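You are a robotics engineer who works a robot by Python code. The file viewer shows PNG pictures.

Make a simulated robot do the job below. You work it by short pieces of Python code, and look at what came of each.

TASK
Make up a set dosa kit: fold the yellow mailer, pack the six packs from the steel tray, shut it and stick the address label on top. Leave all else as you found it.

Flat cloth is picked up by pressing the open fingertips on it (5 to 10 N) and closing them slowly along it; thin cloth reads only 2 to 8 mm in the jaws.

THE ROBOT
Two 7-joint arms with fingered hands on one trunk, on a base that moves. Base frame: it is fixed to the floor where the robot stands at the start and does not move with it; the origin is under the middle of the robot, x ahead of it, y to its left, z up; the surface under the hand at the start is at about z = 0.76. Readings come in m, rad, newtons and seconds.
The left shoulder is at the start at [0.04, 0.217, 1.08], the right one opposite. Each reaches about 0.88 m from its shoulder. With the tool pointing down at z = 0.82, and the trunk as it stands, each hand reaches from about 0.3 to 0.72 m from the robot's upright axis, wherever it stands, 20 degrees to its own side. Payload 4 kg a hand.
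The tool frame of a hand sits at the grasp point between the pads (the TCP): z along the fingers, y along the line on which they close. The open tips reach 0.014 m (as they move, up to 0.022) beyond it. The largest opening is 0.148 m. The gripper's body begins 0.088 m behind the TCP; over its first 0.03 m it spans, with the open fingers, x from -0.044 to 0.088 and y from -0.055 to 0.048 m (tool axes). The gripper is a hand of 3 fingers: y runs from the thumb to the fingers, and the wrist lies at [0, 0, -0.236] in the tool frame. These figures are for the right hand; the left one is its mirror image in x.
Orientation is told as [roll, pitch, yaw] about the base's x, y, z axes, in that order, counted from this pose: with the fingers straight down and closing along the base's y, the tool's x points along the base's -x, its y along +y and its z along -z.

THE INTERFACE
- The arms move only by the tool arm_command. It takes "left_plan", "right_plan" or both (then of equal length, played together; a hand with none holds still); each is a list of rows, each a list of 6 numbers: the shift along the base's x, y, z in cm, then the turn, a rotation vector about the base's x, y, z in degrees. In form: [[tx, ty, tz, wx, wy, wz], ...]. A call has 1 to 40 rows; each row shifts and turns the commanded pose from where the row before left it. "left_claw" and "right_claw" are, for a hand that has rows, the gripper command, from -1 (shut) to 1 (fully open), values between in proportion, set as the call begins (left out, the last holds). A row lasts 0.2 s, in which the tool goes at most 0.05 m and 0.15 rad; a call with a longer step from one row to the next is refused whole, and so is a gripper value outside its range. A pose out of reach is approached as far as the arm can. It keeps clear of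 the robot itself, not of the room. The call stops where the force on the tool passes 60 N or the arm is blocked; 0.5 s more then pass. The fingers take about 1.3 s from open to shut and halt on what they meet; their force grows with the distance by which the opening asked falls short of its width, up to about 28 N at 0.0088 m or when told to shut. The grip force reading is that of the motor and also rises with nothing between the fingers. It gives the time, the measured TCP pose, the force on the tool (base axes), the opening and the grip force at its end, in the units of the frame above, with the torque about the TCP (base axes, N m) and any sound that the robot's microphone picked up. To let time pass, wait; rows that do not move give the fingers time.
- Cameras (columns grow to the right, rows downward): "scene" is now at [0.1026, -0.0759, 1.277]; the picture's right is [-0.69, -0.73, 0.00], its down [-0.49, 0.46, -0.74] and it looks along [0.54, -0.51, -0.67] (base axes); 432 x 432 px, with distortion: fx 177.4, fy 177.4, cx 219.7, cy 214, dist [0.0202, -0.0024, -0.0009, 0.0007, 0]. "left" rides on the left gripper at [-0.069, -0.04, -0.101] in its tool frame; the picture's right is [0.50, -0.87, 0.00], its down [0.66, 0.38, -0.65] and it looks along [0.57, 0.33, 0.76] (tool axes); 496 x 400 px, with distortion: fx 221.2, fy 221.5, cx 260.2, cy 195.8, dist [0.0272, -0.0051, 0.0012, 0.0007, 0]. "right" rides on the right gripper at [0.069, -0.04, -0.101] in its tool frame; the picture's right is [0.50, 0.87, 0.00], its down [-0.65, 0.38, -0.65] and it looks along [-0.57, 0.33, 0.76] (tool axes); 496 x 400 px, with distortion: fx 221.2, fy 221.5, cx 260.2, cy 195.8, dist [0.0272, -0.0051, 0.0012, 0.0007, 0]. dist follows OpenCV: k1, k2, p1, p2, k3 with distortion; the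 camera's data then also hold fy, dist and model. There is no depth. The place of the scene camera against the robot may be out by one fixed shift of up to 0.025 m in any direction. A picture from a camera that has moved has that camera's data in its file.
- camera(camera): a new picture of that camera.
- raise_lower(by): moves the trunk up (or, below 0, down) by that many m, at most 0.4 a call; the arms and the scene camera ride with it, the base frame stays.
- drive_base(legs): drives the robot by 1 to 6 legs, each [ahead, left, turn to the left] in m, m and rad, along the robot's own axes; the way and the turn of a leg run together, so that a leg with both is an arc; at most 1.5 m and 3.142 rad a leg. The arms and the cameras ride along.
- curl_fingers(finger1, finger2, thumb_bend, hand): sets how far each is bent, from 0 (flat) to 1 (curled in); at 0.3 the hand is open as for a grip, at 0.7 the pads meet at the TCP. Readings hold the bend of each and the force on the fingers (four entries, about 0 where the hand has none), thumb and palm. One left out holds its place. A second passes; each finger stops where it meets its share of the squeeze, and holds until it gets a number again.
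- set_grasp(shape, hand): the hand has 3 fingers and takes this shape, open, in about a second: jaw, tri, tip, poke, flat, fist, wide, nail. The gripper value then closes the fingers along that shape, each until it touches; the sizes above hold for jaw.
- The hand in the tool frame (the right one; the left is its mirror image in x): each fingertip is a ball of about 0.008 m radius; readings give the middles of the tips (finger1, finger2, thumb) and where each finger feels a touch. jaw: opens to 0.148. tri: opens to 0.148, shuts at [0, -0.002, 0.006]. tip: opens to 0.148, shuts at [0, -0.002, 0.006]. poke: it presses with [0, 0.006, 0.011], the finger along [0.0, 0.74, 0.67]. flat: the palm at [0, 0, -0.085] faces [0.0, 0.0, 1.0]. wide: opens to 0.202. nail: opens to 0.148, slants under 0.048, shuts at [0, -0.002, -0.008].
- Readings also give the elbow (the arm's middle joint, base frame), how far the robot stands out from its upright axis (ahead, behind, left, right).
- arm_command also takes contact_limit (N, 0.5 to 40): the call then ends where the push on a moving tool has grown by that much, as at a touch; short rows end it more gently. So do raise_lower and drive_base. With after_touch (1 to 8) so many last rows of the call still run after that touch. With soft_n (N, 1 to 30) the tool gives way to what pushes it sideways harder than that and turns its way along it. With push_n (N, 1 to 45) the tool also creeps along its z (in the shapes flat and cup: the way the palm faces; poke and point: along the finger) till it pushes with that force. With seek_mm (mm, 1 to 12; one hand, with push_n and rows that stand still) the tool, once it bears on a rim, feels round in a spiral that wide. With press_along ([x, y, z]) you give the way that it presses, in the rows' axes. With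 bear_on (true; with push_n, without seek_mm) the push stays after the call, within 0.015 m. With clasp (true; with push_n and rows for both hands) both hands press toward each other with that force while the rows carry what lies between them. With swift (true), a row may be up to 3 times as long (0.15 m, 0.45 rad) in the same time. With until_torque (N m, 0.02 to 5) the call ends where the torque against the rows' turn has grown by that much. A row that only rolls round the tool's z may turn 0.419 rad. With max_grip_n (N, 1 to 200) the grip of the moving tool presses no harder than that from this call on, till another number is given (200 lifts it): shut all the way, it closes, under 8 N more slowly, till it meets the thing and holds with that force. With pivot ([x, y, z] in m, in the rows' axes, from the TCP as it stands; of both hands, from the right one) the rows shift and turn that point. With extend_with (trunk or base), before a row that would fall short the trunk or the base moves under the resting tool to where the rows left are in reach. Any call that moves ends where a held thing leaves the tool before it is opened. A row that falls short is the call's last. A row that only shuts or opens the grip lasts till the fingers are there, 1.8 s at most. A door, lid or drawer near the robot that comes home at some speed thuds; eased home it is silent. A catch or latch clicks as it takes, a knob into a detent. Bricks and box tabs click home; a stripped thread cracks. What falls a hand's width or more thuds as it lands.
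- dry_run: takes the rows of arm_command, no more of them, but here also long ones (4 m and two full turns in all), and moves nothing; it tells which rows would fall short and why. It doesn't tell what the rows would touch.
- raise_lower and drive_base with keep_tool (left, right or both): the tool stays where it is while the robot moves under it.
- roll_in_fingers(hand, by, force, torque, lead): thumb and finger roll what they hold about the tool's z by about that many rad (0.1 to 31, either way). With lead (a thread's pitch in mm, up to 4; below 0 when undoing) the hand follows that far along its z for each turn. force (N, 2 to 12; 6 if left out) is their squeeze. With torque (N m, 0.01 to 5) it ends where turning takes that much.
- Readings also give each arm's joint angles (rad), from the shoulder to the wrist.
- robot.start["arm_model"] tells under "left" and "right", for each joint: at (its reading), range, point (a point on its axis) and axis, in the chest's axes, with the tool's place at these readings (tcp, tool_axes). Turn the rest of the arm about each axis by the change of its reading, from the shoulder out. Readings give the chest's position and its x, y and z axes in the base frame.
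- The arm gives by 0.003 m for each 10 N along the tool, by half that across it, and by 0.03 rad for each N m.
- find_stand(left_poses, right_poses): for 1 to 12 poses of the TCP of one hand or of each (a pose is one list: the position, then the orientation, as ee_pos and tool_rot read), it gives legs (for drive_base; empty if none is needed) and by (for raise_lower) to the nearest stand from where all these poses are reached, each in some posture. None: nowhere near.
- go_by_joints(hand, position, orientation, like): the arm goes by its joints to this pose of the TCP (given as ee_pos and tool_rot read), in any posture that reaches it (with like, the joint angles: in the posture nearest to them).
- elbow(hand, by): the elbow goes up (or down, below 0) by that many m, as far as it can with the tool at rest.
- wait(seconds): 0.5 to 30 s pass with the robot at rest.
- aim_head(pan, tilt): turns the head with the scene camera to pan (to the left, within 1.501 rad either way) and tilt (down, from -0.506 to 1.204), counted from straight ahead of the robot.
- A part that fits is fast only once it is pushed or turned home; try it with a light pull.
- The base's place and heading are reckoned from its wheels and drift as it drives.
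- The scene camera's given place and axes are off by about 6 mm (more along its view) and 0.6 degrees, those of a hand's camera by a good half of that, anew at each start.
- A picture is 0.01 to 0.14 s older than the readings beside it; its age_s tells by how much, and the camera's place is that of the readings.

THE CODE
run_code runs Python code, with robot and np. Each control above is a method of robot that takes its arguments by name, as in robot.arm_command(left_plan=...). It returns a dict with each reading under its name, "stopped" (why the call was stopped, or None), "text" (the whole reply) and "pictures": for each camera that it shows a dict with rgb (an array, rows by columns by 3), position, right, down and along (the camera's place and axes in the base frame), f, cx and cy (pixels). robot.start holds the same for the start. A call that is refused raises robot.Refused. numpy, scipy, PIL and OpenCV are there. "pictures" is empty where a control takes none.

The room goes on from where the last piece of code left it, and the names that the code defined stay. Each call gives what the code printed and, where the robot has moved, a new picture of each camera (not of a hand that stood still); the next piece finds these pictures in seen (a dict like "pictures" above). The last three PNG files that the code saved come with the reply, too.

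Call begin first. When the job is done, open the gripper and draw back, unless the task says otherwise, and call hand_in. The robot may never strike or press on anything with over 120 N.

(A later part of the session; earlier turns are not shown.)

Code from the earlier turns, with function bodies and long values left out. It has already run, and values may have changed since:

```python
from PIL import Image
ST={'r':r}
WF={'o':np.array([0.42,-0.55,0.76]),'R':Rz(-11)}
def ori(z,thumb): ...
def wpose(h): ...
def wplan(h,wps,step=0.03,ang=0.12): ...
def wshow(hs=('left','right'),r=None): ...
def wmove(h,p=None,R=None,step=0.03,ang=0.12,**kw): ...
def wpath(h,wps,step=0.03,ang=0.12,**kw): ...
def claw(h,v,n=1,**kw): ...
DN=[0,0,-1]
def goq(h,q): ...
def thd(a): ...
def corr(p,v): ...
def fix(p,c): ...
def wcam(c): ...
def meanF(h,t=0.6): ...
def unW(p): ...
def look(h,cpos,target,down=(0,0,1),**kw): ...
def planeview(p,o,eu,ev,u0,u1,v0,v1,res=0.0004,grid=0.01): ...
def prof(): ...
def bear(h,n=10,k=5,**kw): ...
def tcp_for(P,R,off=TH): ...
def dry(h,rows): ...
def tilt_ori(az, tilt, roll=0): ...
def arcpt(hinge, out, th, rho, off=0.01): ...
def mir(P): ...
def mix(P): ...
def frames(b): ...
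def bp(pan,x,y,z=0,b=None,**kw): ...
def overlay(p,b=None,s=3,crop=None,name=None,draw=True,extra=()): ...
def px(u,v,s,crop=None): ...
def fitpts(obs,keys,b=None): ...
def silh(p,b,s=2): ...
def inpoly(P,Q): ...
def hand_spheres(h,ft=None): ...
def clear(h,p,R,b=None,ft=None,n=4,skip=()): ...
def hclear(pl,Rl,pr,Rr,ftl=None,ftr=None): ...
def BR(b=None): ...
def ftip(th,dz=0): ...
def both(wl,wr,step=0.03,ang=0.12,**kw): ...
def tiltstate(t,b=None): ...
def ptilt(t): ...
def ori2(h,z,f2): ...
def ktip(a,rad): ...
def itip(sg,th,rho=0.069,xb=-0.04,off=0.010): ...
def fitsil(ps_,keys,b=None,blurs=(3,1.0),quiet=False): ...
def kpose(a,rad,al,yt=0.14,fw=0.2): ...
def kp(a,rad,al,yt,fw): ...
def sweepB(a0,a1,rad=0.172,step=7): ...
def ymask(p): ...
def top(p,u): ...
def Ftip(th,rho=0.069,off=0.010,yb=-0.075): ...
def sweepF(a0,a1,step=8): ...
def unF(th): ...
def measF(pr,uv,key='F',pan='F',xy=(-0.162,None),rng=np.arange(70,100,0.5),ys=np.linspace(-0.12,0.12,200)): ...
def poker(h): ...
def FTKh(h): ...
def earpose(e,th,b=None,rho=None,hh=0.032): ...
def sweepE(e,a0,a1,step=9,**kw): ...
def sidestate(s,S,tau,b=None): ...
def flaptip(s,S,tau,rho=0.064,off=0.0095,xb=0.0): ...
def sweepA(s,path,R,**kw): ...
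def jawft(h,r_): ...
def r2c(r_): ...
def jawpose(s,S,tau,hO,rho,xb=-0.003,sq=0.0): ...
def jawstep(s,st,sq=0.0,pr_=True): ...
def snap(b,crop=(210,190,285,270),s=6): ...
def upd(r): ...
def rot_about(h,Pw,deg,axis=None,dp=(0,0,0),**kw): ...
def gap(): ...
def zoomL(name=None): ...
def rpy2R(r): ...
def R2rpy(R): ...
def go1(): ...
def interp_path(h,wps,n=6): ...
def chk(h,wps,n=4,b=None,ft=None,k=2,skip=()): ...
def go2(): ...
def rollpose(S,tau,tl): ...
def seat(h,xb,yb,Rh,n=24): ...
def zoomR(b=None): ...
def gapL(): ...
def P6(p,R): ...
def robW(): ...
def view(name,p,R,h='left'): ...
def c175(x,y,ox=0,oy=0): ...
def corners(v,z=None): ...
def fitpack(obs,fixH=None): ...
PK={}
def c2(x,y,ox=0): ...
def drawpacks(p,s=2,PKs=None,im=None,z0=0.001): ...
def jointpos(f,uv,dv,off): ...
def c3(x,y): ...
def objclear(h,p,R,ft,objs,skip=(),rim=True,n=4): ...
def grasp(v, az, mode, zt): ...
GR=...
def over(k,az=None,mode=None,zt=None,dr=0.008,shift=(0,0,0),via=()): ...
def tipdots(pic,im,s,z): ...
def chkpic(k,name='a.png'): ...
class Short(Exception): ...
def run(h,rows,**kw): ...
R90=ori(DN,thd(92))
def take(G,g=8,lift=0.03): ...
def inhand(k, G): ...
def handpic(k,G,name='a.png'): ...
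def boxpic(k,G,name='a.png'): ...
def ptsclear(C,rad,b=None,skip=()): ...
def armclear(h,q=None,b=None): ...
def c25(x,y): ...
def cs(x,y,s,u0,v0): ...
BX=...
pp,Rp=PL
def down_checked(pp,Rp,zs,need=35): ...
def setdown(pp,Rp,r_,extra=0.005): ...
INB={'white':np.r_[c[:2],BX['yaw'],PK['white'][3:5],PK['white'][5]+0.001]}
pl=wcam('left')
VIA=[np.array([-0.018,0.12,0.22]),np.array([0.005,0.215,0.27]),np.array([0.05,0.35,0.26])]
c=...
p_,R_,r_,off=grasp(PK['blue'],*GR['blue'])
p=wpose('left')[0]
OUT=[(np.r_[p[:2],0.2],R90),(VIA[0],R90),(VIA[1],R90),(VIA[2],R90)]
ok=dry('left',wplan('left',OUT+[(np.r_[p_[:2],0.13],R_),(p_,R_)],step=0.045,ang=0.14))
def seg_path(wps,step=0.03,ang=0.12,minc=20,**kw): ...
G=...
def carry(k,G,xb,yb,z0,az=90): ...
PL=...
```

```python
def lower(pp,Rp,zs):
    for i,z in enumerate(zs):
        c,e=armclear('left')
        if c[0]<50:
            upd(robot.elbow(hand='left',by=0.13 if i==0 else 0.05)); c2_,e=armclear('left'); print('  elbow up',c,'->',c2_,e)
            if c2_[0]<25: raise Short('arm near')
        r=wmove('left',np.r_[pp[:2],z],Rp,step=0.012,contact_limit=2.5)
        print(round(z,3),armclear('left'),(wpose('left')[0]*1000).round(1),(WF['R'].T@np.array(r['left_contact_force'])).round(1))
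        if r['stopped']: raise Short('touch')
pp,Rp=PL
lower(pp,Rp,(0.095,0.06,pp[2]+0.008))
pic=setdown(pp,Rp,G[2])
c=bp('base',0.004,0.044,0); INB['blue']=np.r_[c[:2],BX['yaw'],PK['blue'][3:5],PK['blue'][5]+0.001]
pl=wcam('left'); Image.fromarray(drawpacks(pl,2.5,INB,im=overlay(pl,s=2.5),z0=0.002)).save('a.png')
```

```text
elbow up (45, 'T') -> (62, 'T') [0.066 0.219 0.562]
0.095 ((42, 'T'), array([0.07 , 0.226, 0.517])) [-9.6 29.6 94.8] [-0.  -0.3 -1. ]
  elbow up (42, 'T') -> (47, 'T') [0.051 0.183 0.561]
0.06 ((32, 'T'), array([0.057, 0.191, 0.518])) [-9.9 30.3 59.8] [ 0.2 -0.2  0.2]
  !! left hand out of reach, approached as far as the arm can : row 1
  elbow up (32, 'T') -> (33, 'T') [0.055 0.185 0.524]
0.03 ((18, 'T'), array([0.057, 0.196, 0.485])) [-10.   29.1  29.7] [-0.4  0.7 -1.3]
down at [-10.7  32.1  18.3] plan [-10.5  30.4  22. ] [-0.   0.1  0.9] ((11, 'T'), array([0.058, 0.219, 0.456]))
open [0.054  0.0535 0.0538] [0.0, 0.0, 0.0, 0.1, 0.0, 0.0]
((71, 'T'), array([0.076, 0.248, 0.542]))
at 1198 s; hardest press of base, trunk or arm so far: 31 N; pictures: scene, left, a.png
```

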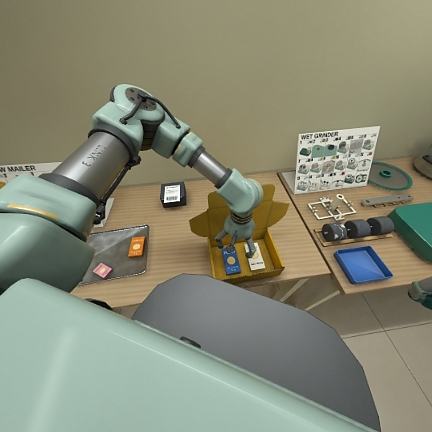

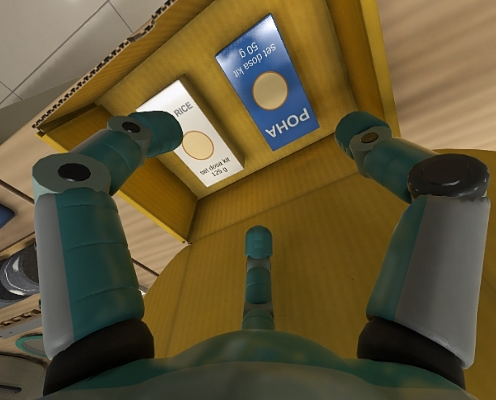

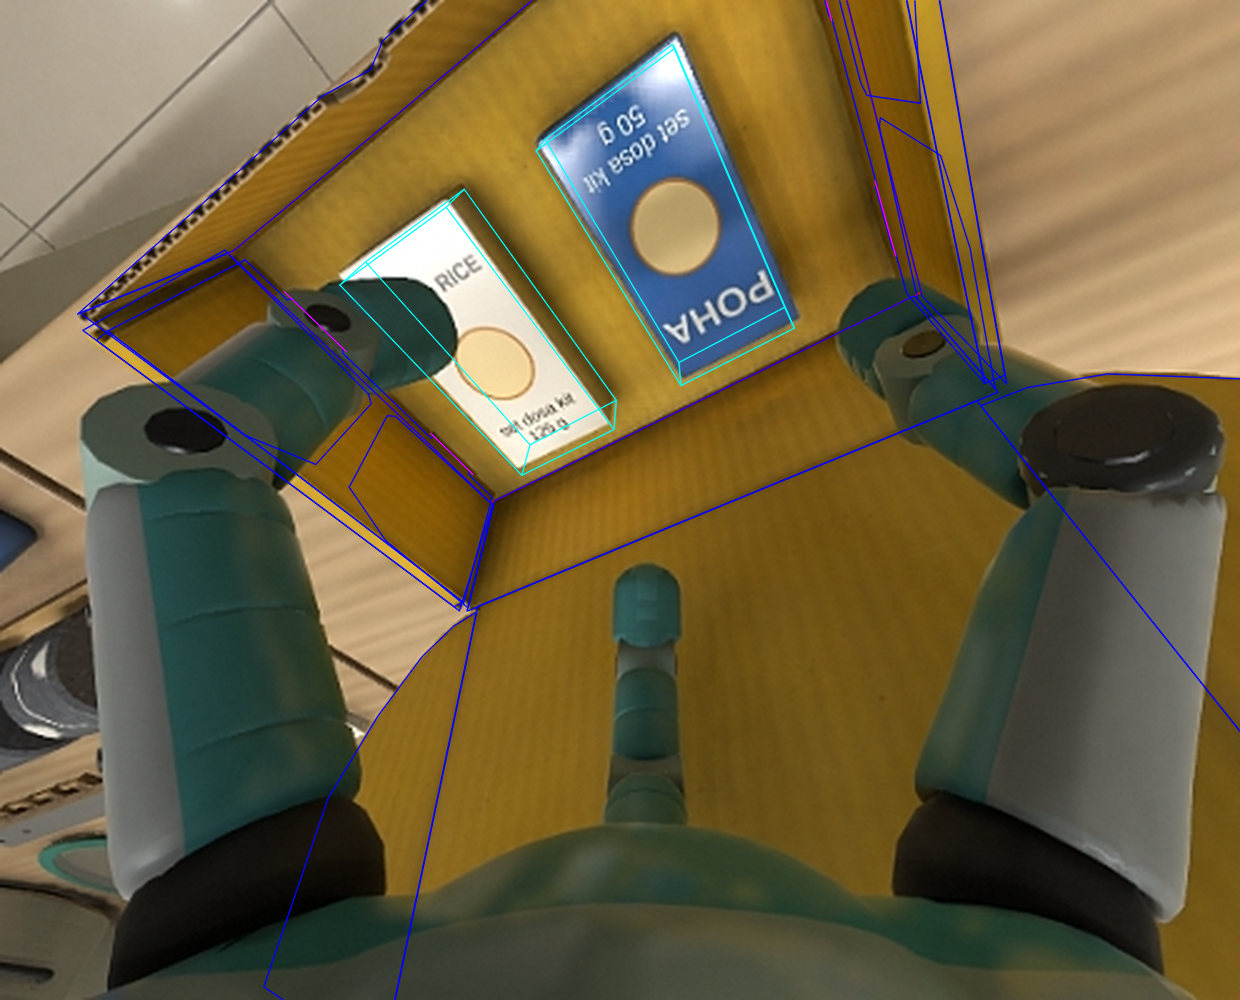

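```python
TR={k:PK[k] for k in ('orange','red','green','pink')}
GR['red']=(PK['red'][2]-90,'side',0.019)
p_,R_,r_,off=grasp(PK['red'],*GR['red'])
for dr in (0.004,0.006): print(objclear('left',p_+[0.001,0,0],R_,jawft('left',r_+dr),TR))
def goout():
    p=wpose('left')[0]; seg_path([(np.r_[p[:2],0.2],R90),(VIA[0],R90),(VIA[1],R90),(VIA[2],R90)])
p=wpose('left')[0]
ok=dry('left',wplan('left',[(np.r_[p[:2],0.2],R90),(VIA[0],R90),(VIA[1],R90),(VIA[2],R90),(np.r_[p_[:2],0.13],R_),(p_,R_)],step=0.048,ang=0.148))
if ok:
    goout(); G=over('red',dr=0.006,shift=(0.001,0,0)); chkpic('red'); wshow(('left',)); print(armclear('left'))
```

```text
f1T-red:1 f2T-rim:1 f2m-green:24 f2m-pink:104
f2T-rim:0 f1T-red:2 f2m-green:23 f2m-pink:103
24 every row is in reach
    [ -9.  31. 201.] (105, 'T') [0.074 0.258 0.582]
    [-19. 120. 221.] (130, 'T') [0.078 0.341 0.603]
    [  5. 214. 270.] (190, 'T') [0.047 0.473 0.614]
    [ 50. 351. 261.] (259, 'T') [-0.043  0.614  0.548]
pose err [-1.6  1.  22.9] r [0.0489 0.0492 0.0489] 0.0427
left W [  3.9 745.7  47.9] z [-0.   -0.01 -1.  ] th [ 1.    0.03 -0.  ] F [-0.5 -0.4  0.4] w 0.0818 ff [0.0, 0.1, 0.0, 0.0, 0.0] q [2.48, 2.27, -2.34, 1.27, 1.59, -1.72, -2.86]
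   left joints allow a turn about the tool's z of : [0.0, -5.76]
   hardest press of base, trunk or arm so far : 31 N
((434, 'wL'), array([-0.254,  0.652,  0.337]))
at 1210 s; hardest press of base, trunk or arm so far: 31 N; pictures: scene, left, a.png
```

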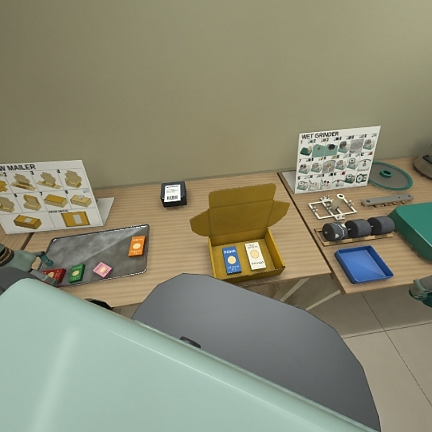

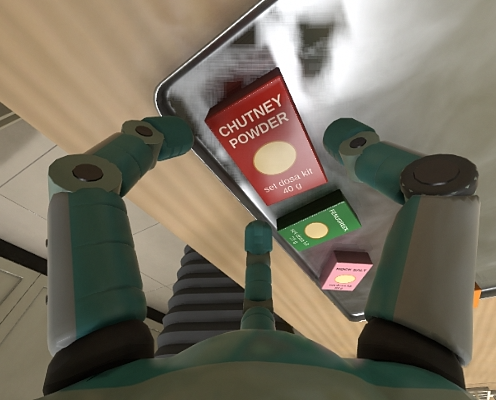

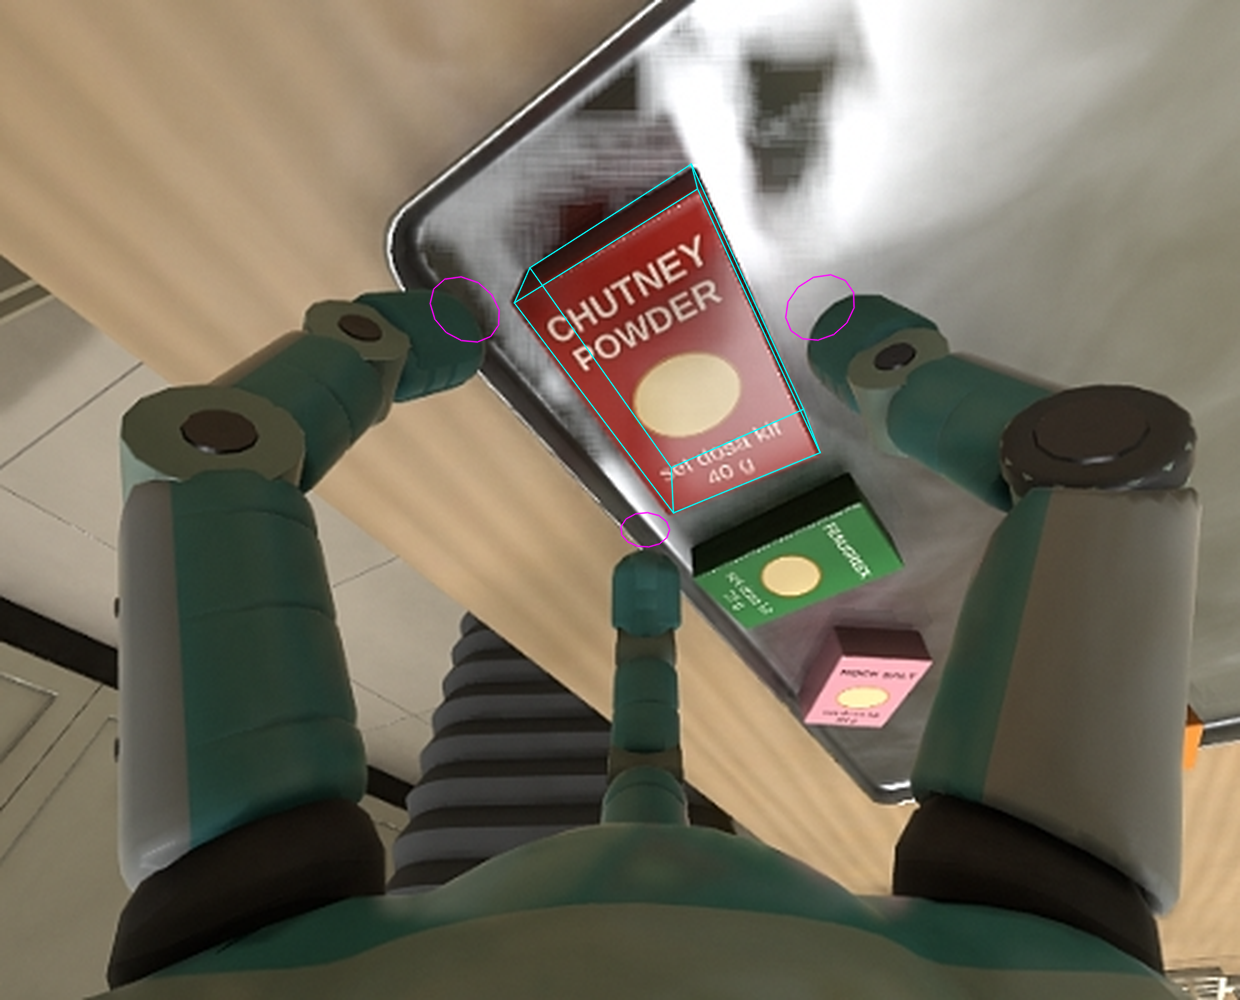

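```python
G=(G[0]+[0.0015,0,0],)+G[1:]
ok=take(G,g=6); handpic('red',G,'b.png'); print(ST['r'].get('left_touch'))
```

```text
closed r [0.038  0.0356 0.0417] ff [4.4, 3.6, 0.1, 0.1, 7.8, 0.1] F [-0.5 -0.1  0.1]
lifted r [0.038  0.0348 0.0424] ff [4.4, 3.7, 0.0, 0.1, 8.0, 0.0] F [ 0.07 -0.06 -0.3 ]
[[-0.0314, 0.0132, 0.0051], [0.0317, 0.0125, 0.0058], [0.0003, -0.0368, 0.0058]]
at 1216 s; hardest press of base, trunk or arm so far: 31 N; pictures: scene, left, b.png
```

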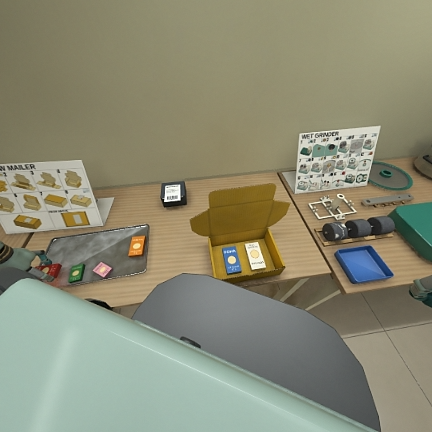

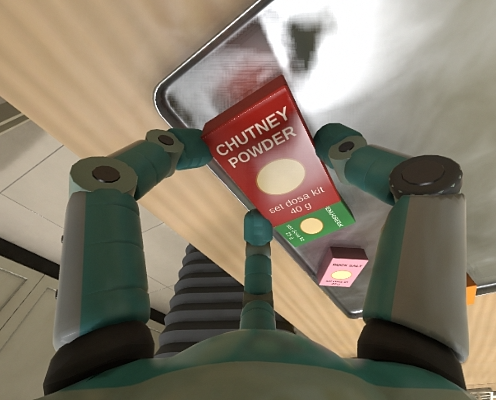

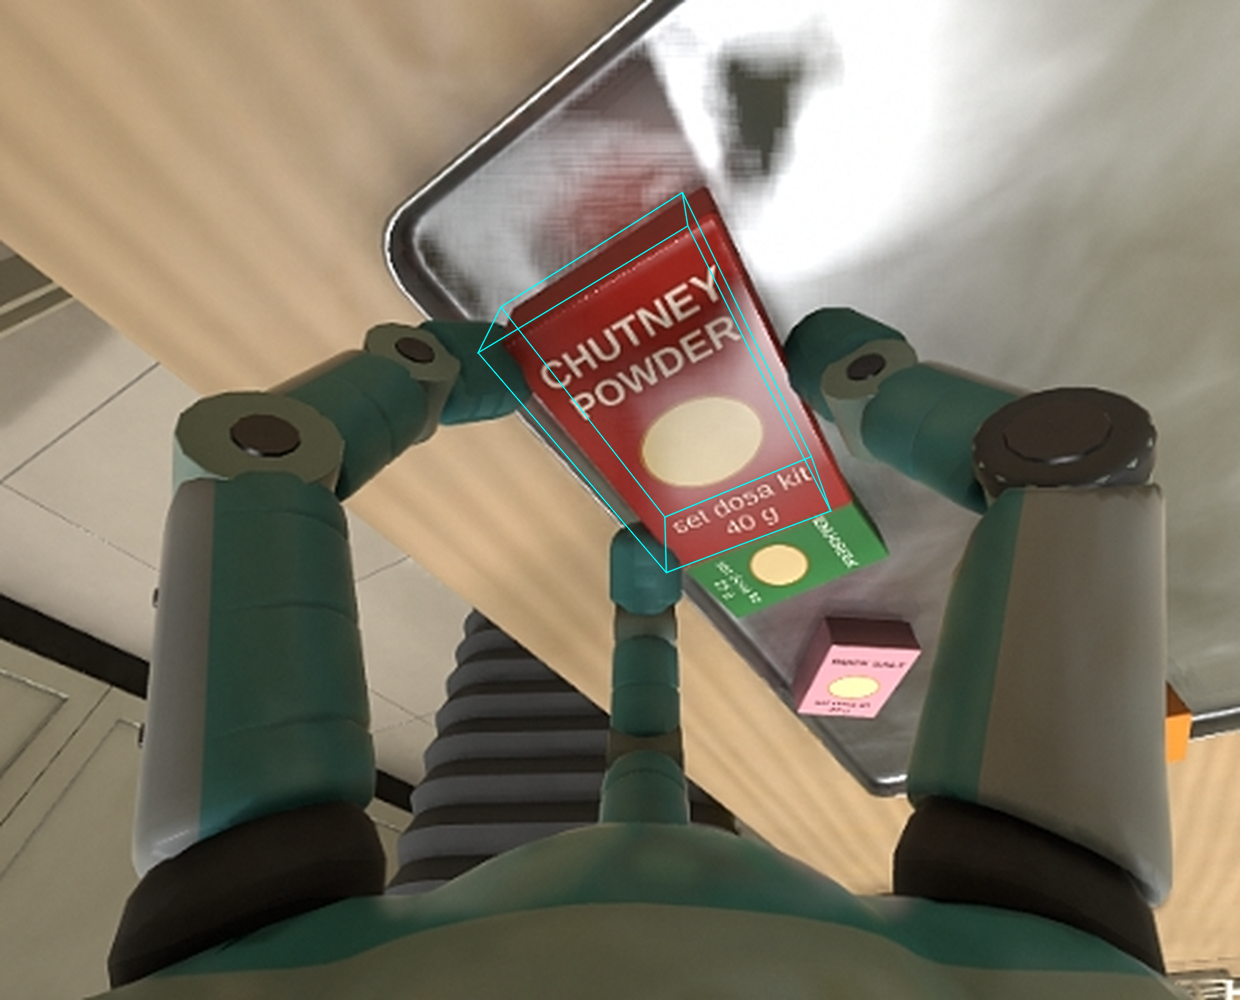

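```python
G=G[:3]+(0.012,)
PL=carry('red',G,0.003,-0.052,0.028); pp,Rp=PL
lower(pp,Rp,(0.095,pp[2]+0.008))
pic=setdown(pp,Rp,G[2])
c=bp('base',0.003,-0.052,0); INB['red']=np.r_[c[:2],BX['yaw'],PK['red'][3:5],0.027+PK['red'][5]]
pl=wcam('left'); Image.fromarray(drawpacks(pl,2.5,{'r':INB['red']},im=overlay(pl,s=2.5),z0=0.028)).save('a.png')
```

```text
[  9. 745. 129.] (444, 'wL') [-0.262  0.676  0.382]
    [ 48. 350. 262.] (259, 'T') [-0.044  0.614  0.539]
    [  6. 216. 268.] (187, 'T') [0.05  0.482 0.586]
    [-20. 119. 221.] (128, 'T') [0.083 0.357 0.562]
    [ -8. -62. 200.] (108, 'T') [0.059 0.195 0.537]
    [ -7. -63. 131.] (58, 'T') [0.054 0.188 0.484]
ff [4.3, 3.8, 0.1, 0.0, 8.0, 0.0] clear at place f1m-IR:17 f1m-sR:17 f2m-IR:17 f2m-sR:17 | thT-white:11 thT-blue:29
0.095 ((39, 'T'), array([0.048, 0.183, 0.457])) [ -8.9 -61.8  95.7] [ 0.2  0.2 -0.7]
  elbow up (39, 'T') -> (47, 'T') [0.039 0.154 0.506]
0.06 ((33, 'T'), array([0.035, 0.156, 0.467])) [-10.  -63.1  58.9] [-0.4  0.5 -0.5]
down at [ -8.3 -62.2  49.1] plan [ -8.3 -62.6  52. ] [-0.4 -0.4  0. ] ((27, 'T'), array([0.033, 0.159, 0.454]))
open [0.0497 0.0496 0.0494] [0.0, 0.0, 0.1, 0.1, 0.1, 0.0]
((73, 'T'), array([0.048, 0.172, 0.534]))
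at 1241 s; hardest press of base, trunk or arm so far: 31 N; pictures: scene, left, a.png
```

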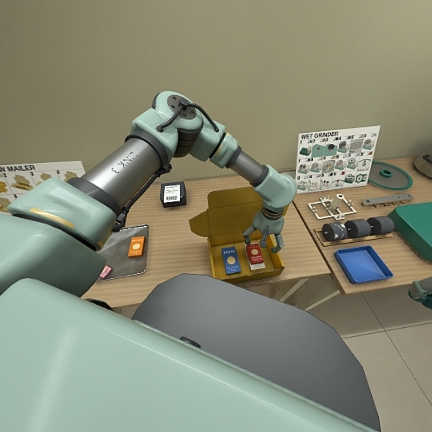

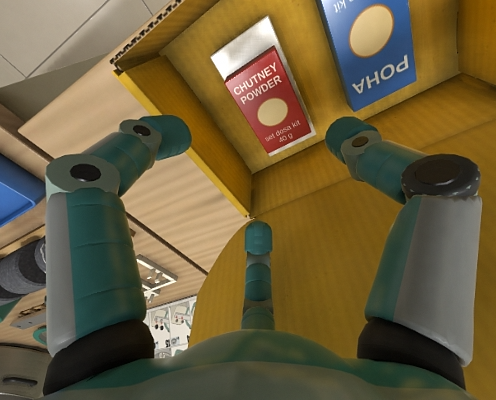

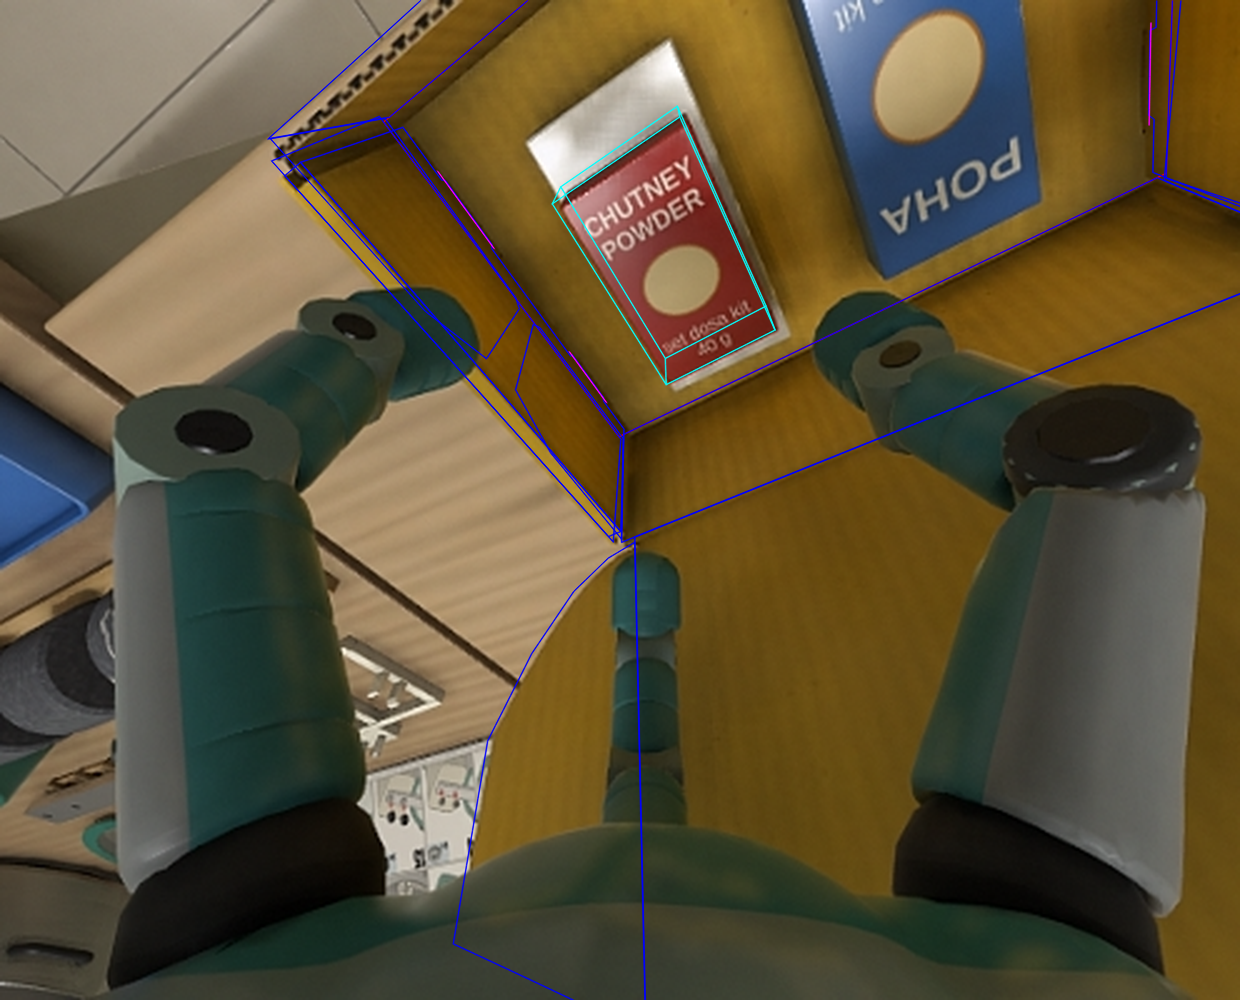

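```python
goout()
v=PK['orange']; t=np.array(thd(v[2]-90)); Ro=ori(DN,t); po=np.r_[v[:2]+0.024*t[:2],0.0205]
print(objclear('left',po,Ro,jawft('left',0.068),{k:PK[k] for k in ('orange','green','pink')}))
wmove('left',np.r_[po[:2],0.13],Ro,step=0.04,left_claw=r2c(0.068)); wmove('left',np.r_[po[:2],0.045],Ro,step=0.025); wmove('left',np.r_[po[:2],0.044],Ro)
chkpic('orange'); wshow(('left',))
```

```text
[ -9. -61. 199.] (108, 'T') [0.048 0.179 0.571]
    [-16. 121. 222.] (129, 'T') [0.075 0.341 0.608]
    [  4. 214. 272.] (190, 'T') [0.047 0.475 0.611]
    [ 51. 350. 258.] (255, 'T') [-0.041  0.612  0.541]
f1m-orange:5 f2T-rim:12 thm-pink:60 thm-green:111
left W [105.7 463.7  43.8] z [-0. -0. -1.] th [ 0.01  1.   -0.  ] F [-0.2  0.3  0.1] w 0.1193 ff [0.0, 0.0, 0.0, 0.0, 0.0] q [1.41, 1.35, -2.22, 1.72, 1.6, -0.9, -0.4]
   left joints allow a turn about the tool's z of : [2.618, -3.316]
   hardest press of base, trunk or arm so far : 31 N
at 1252 s; hardest press of base, trunk or arm so far: 31 N; pictures: scene, left, a.png
```

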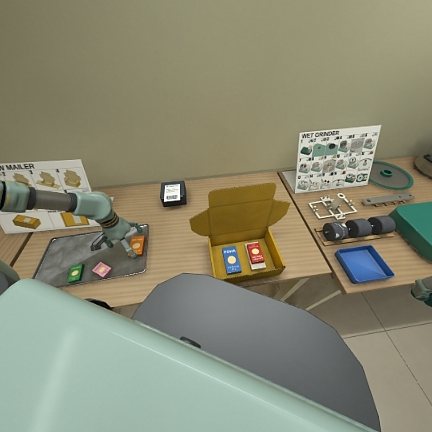

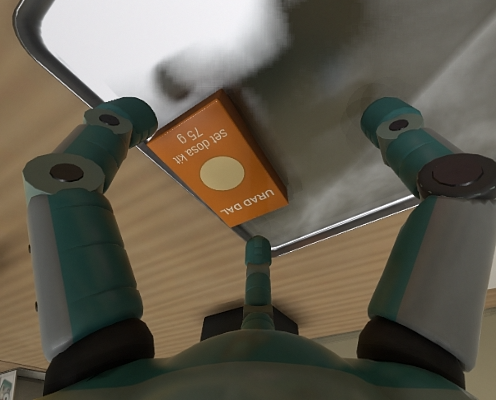

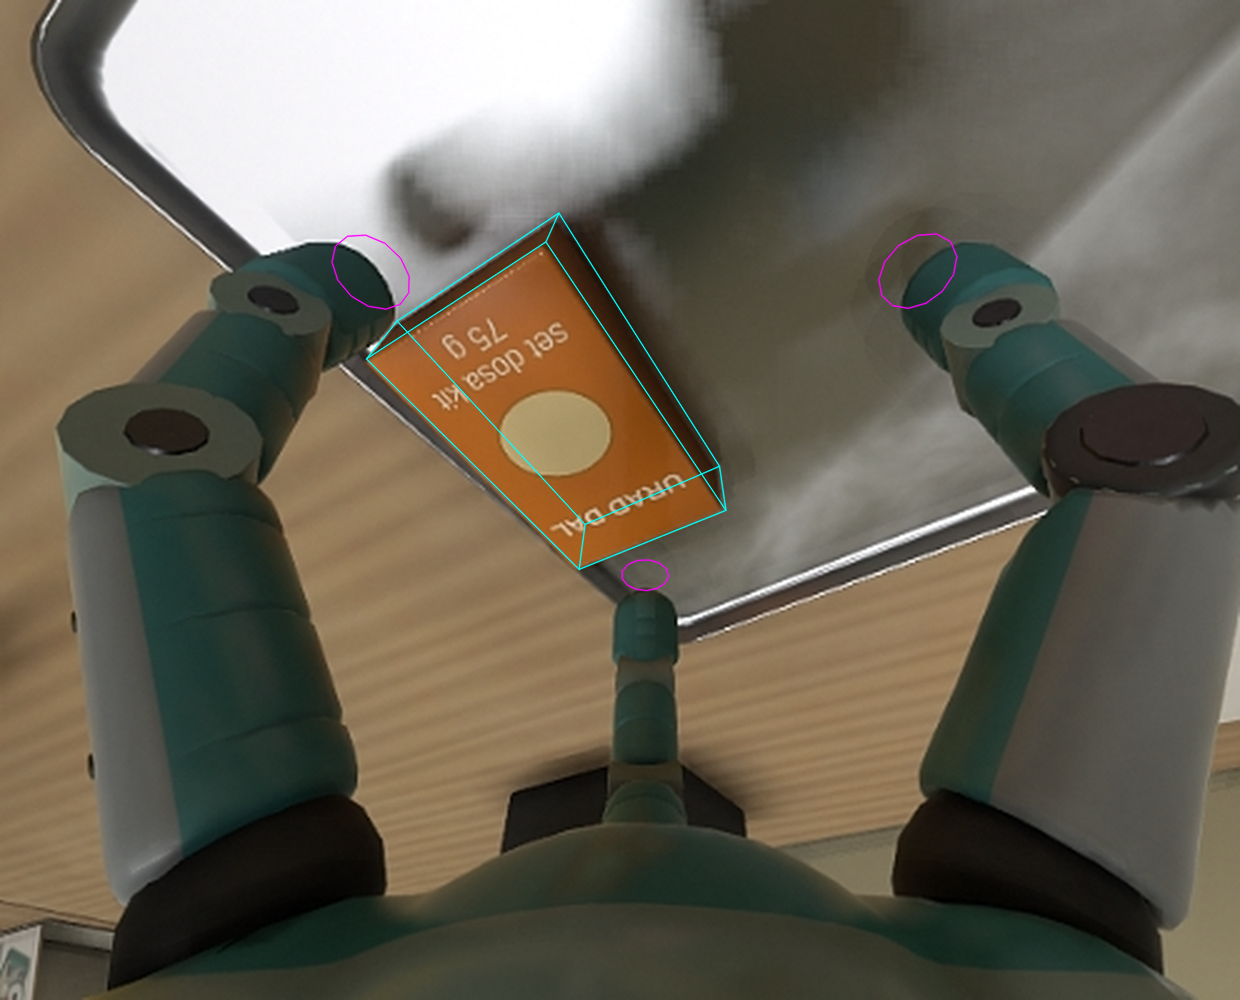

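```python
G=(po,Ro,0.06,-0.024)
r=wmove('left',po,Ro,step=0.006,contact_limit=3)
claw('left',-1,n=8,max_grip_n=6); upd(robot.wait(seconds=1.5))
print(ST['r']['left_fingertips'],ST['r']['left_finger forces'],ST['r'].get('left_touch'),ST['r']['left_mean force'])
wmove('left',po+[0,0,0.01],None,step=0.005); print(meanF('left',0.8).round(2),ST['r']['left_finger forces'])
handpic('orange',G,'a.png')
```

```text
[[-0.0504, 0.0259, 0.0061], [0.0516, 0.0259, 0.0063], [-0.0003, -0.0495, 0.0059]] [4.6, 4.5, 0.0, 0.1, 0.1, 0.0] [[-0.0454, 0.0263, 0.0064], [0.0451, 0.026, 0.006], None] [-0.18, 0.0, -0.63]
[-0.02 -0.02 -0.57] [4.5, 4.6, 0.0, 0.0, 0.0, 0.0]
at 1265 s; hardest press of base, trunk or arm so far: 31 N; pictures: scene, left, a.png
```

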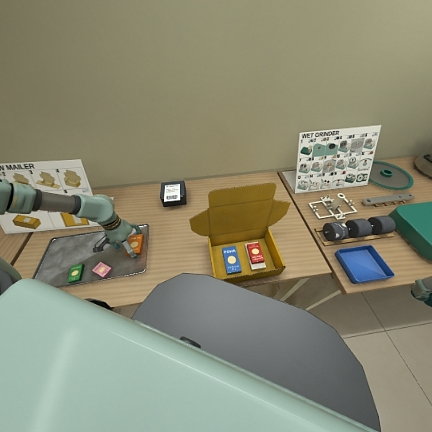

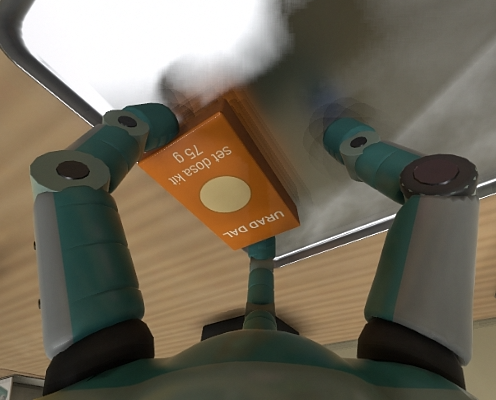

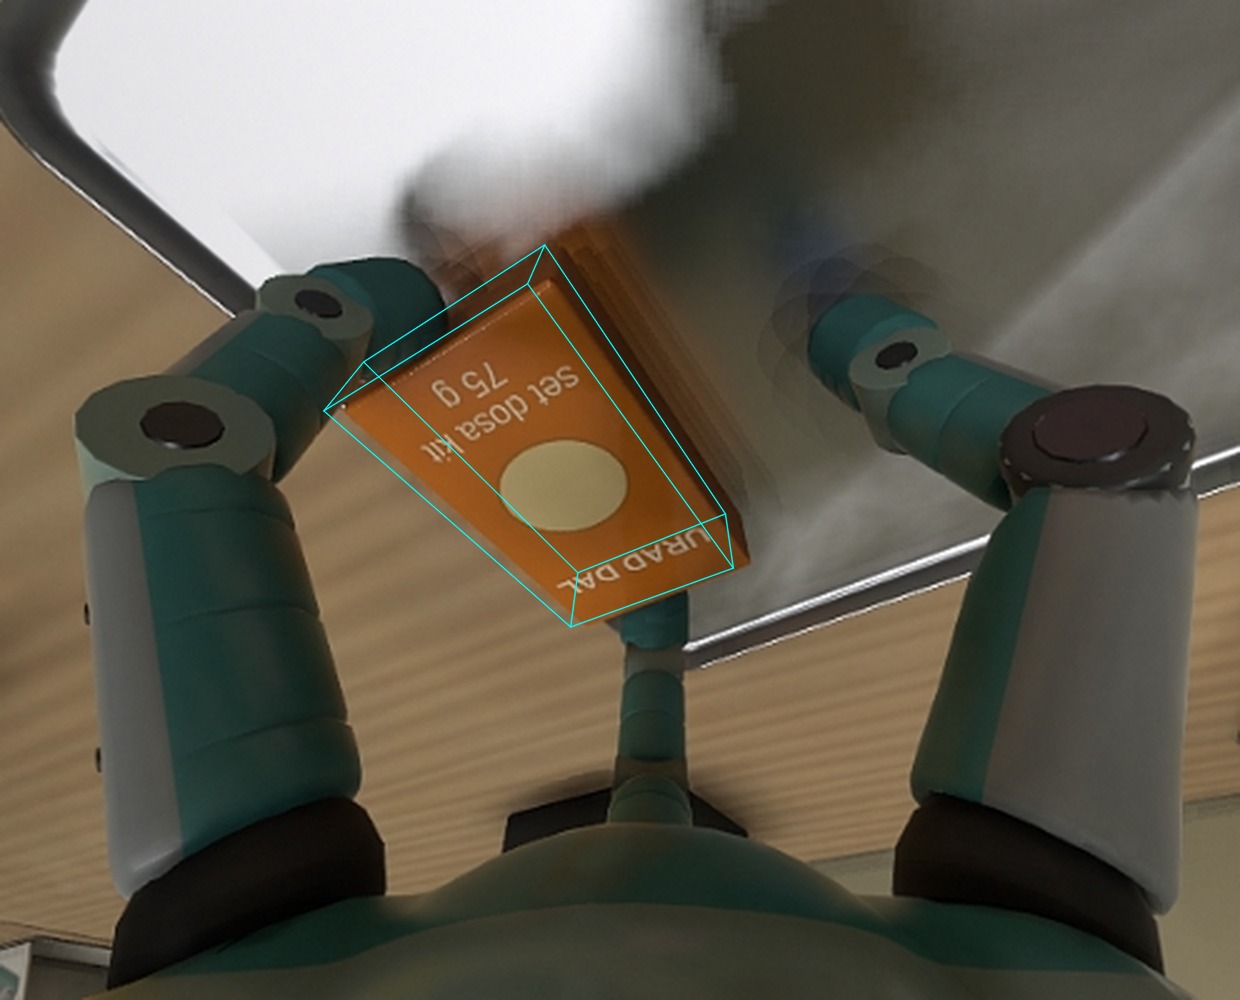

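```python
wmove('left',po+[0,0.05,0.01],None,step=0.012)
wmove('left',po+[0,0.05,-0.002],None,step=0.003,contact_limit=2)
claw('left',r2c(0.068),n=4); upd(robot.wait(seconds=0.5))
p=wpose('left')[0]; wmove('left',p+[0,0,0.028],None,step=0.01)
PK['orange'][:2]=p[:2]-0.0205*t[:2]
GR['orange']=(PK['orange'][2]-90,'side',0.015)
p_,R_,r_,off=grasp(PK['orange'],*GR['orange']); G=(p_,R_,r_,off)
wmove('left',np.r_[p_[:2],0.046],R_,step=0.015,left_claw=r2c(r_+0.008)); upd(robot.wait(seconds=0.5)); chkpic('orange')
```

```text
at 1275 s; hardest press of base, trunk or arm so far: 31 N; pictures: scene, left, a.png
```

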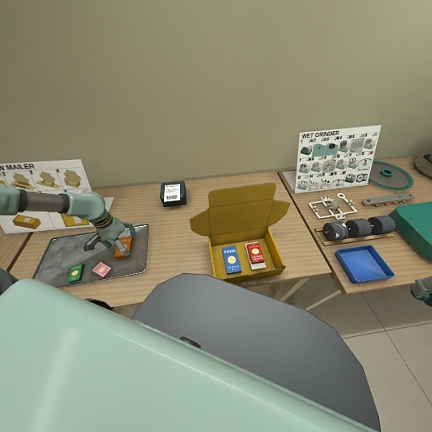

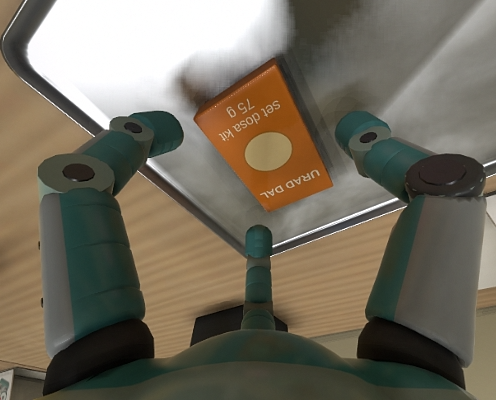

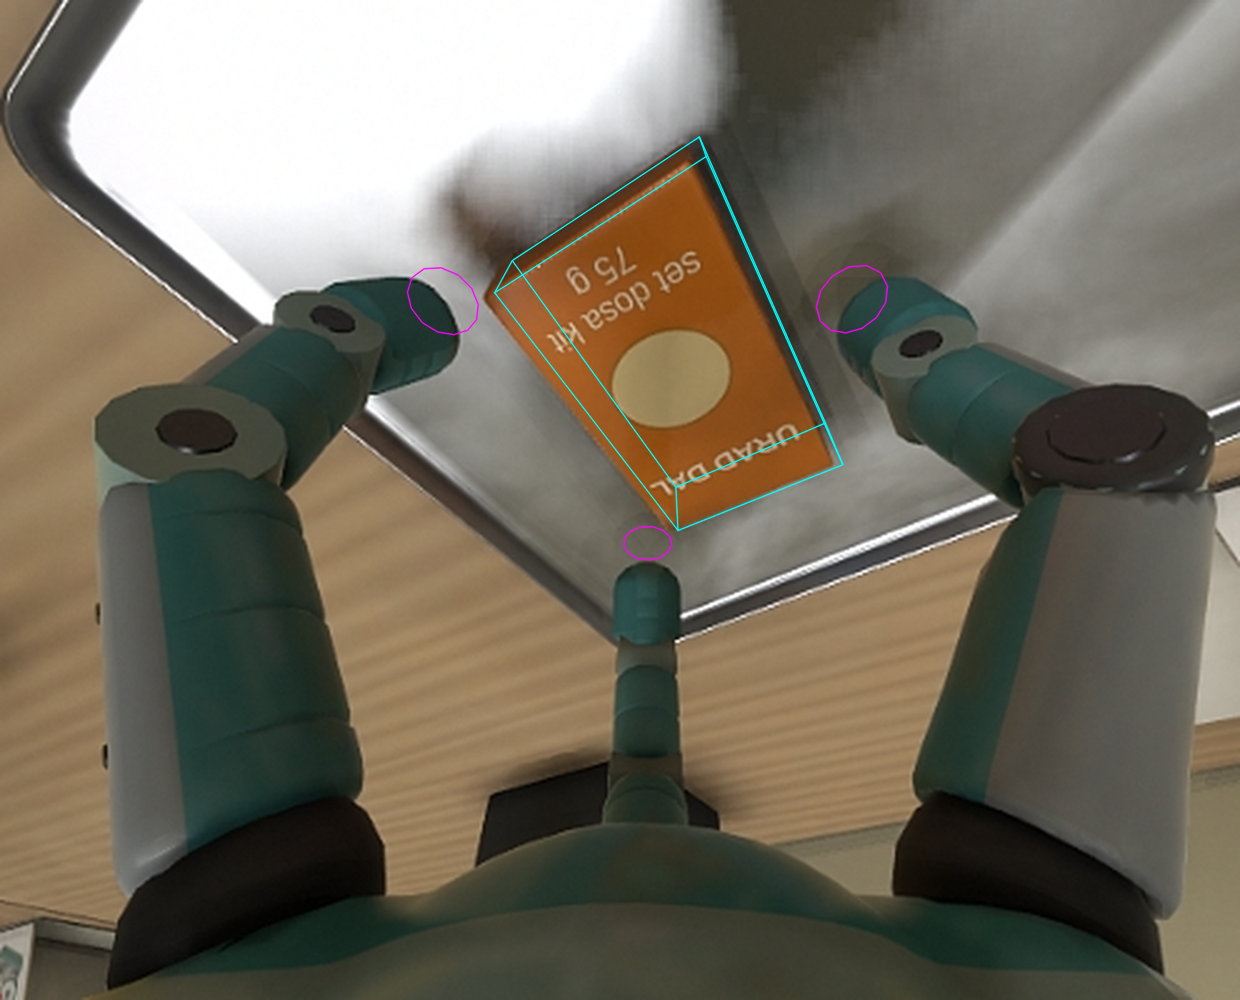

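```python
def off_touch():
    tt=ST['r']['left_touch']; return -(tt[2][1]+(tt[0][1]+tt[1][1])/2)/2
PK['orange'][1]-=0.0015; G=grasp(PK['orange'],*GR['orange'])
if take(G,g=7):
    print(ST['r']['left_touch'],off_touch()); G=G[:3]+(off_touch(),); handpic('orange',G,'b.png')
    PL=carry('orange',G,0.002,0.044,0.0225); pp,Rp=PL
    lower(pp,Rp,(0.095,0.07,pp[2]+0.008))
    pic=setdown(pp,Rp,G[2])
    c=bp('base',0.002,0.044,0); INB['orange']=np.r_[c[:2],BX['yaw'],PK['orange'][3:5],0.022+PK['orange'][5]]
    pl=wcam('left'); Image.fromarray(drawpacks(pl,2.5,{'r':INB['orange']},im=overlay(pl,s=2.5),z0=0.023)).save('a.png')
```

```text
closed r [0.0399 0.0392 0.0456] ff [4.9, 4.0, 0.1, 0.0, 8.6, 0.0] F [-0.6 -0.4 -0.1]
lifted r [0.0398 0.0398 0.0456] ff [5.3, 4.3, 0.0, 0.0, 9.8, 0.1] F [ 0.29  0.12 -0.97]
[[-0.0344, 0.0141, 0.0062], [0.0336, 0.0142, 0.0053], [0.0, -0.0411, 0.0058]] 0.013474999999999999
    [108. 481. 129.] (285, 'wL') [-0.081  0.643  0.503]
    [ 49. 350. 261.] (261, 'T') [-0.046  0.617  0.528]
    [  4. 215. 269.] (187, 'T') [0.05  0.488 0.557]
    [-17. 120. 221.] (129, 'T') [0.084 0.371 0.531]
    [-15.  31. 200.] (105, 'T') [0.082 0.286 0.513]
    [-11.  33. 130.] (50, 'T') [0.076 0.285 0.458]
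ff [5.4, 4.4, 0.0, 0.0, 9.6, 0.0] clear at place thp-IL:13 thp-sL:13 thm-IL:15 thm-sL:15 | thT-blue:9 f2T-white:19 f2m-red:22
0.095 ((30, 'T'), array([0.07 , 0.282, 0.431])) [-12.2  31.5  95.5] [ 0.3 -0.5 -1.8]
  elbow up (30, 'T') -> (37, 'T') [0.073 0.258 0.476]
0.07 ((25, 'T'), array([0.07 , 0.257, 0.455])) [-11.5  32.8  70.6] [-0.8  0.  -1.5]
  elbow up (25, 'T') -> (32, 'T') [0.065 0.215 0.505]
0.05 ((23, 'T'), array([0.065, 0.222, 0.479])) [-12.9  32.6  50.8] [-0.1 -0.2 -0.6]
  !! STOP stopped in row 5 (left hand): the force on the tool changed by as much as was asked; the commanded pose now li
down at [-12.3  31.7  42.8] plan [-12.5  31.8  42.5] [-0.1 -0.1 -0.3] ((17, 'T'), array([0.063, 0.243, 0.453]))
open [0.0537 0.0533 0.0538] [0.0, 0.1, 0.0, 0.0, 0.0, 0.0]
((75, 'T'), array([0.076, 0.253, 0.541]))
at 1306 s; hardest press of base, trunk or arm so far: 31 N; pictures: scene, left, b.png, a.png
```

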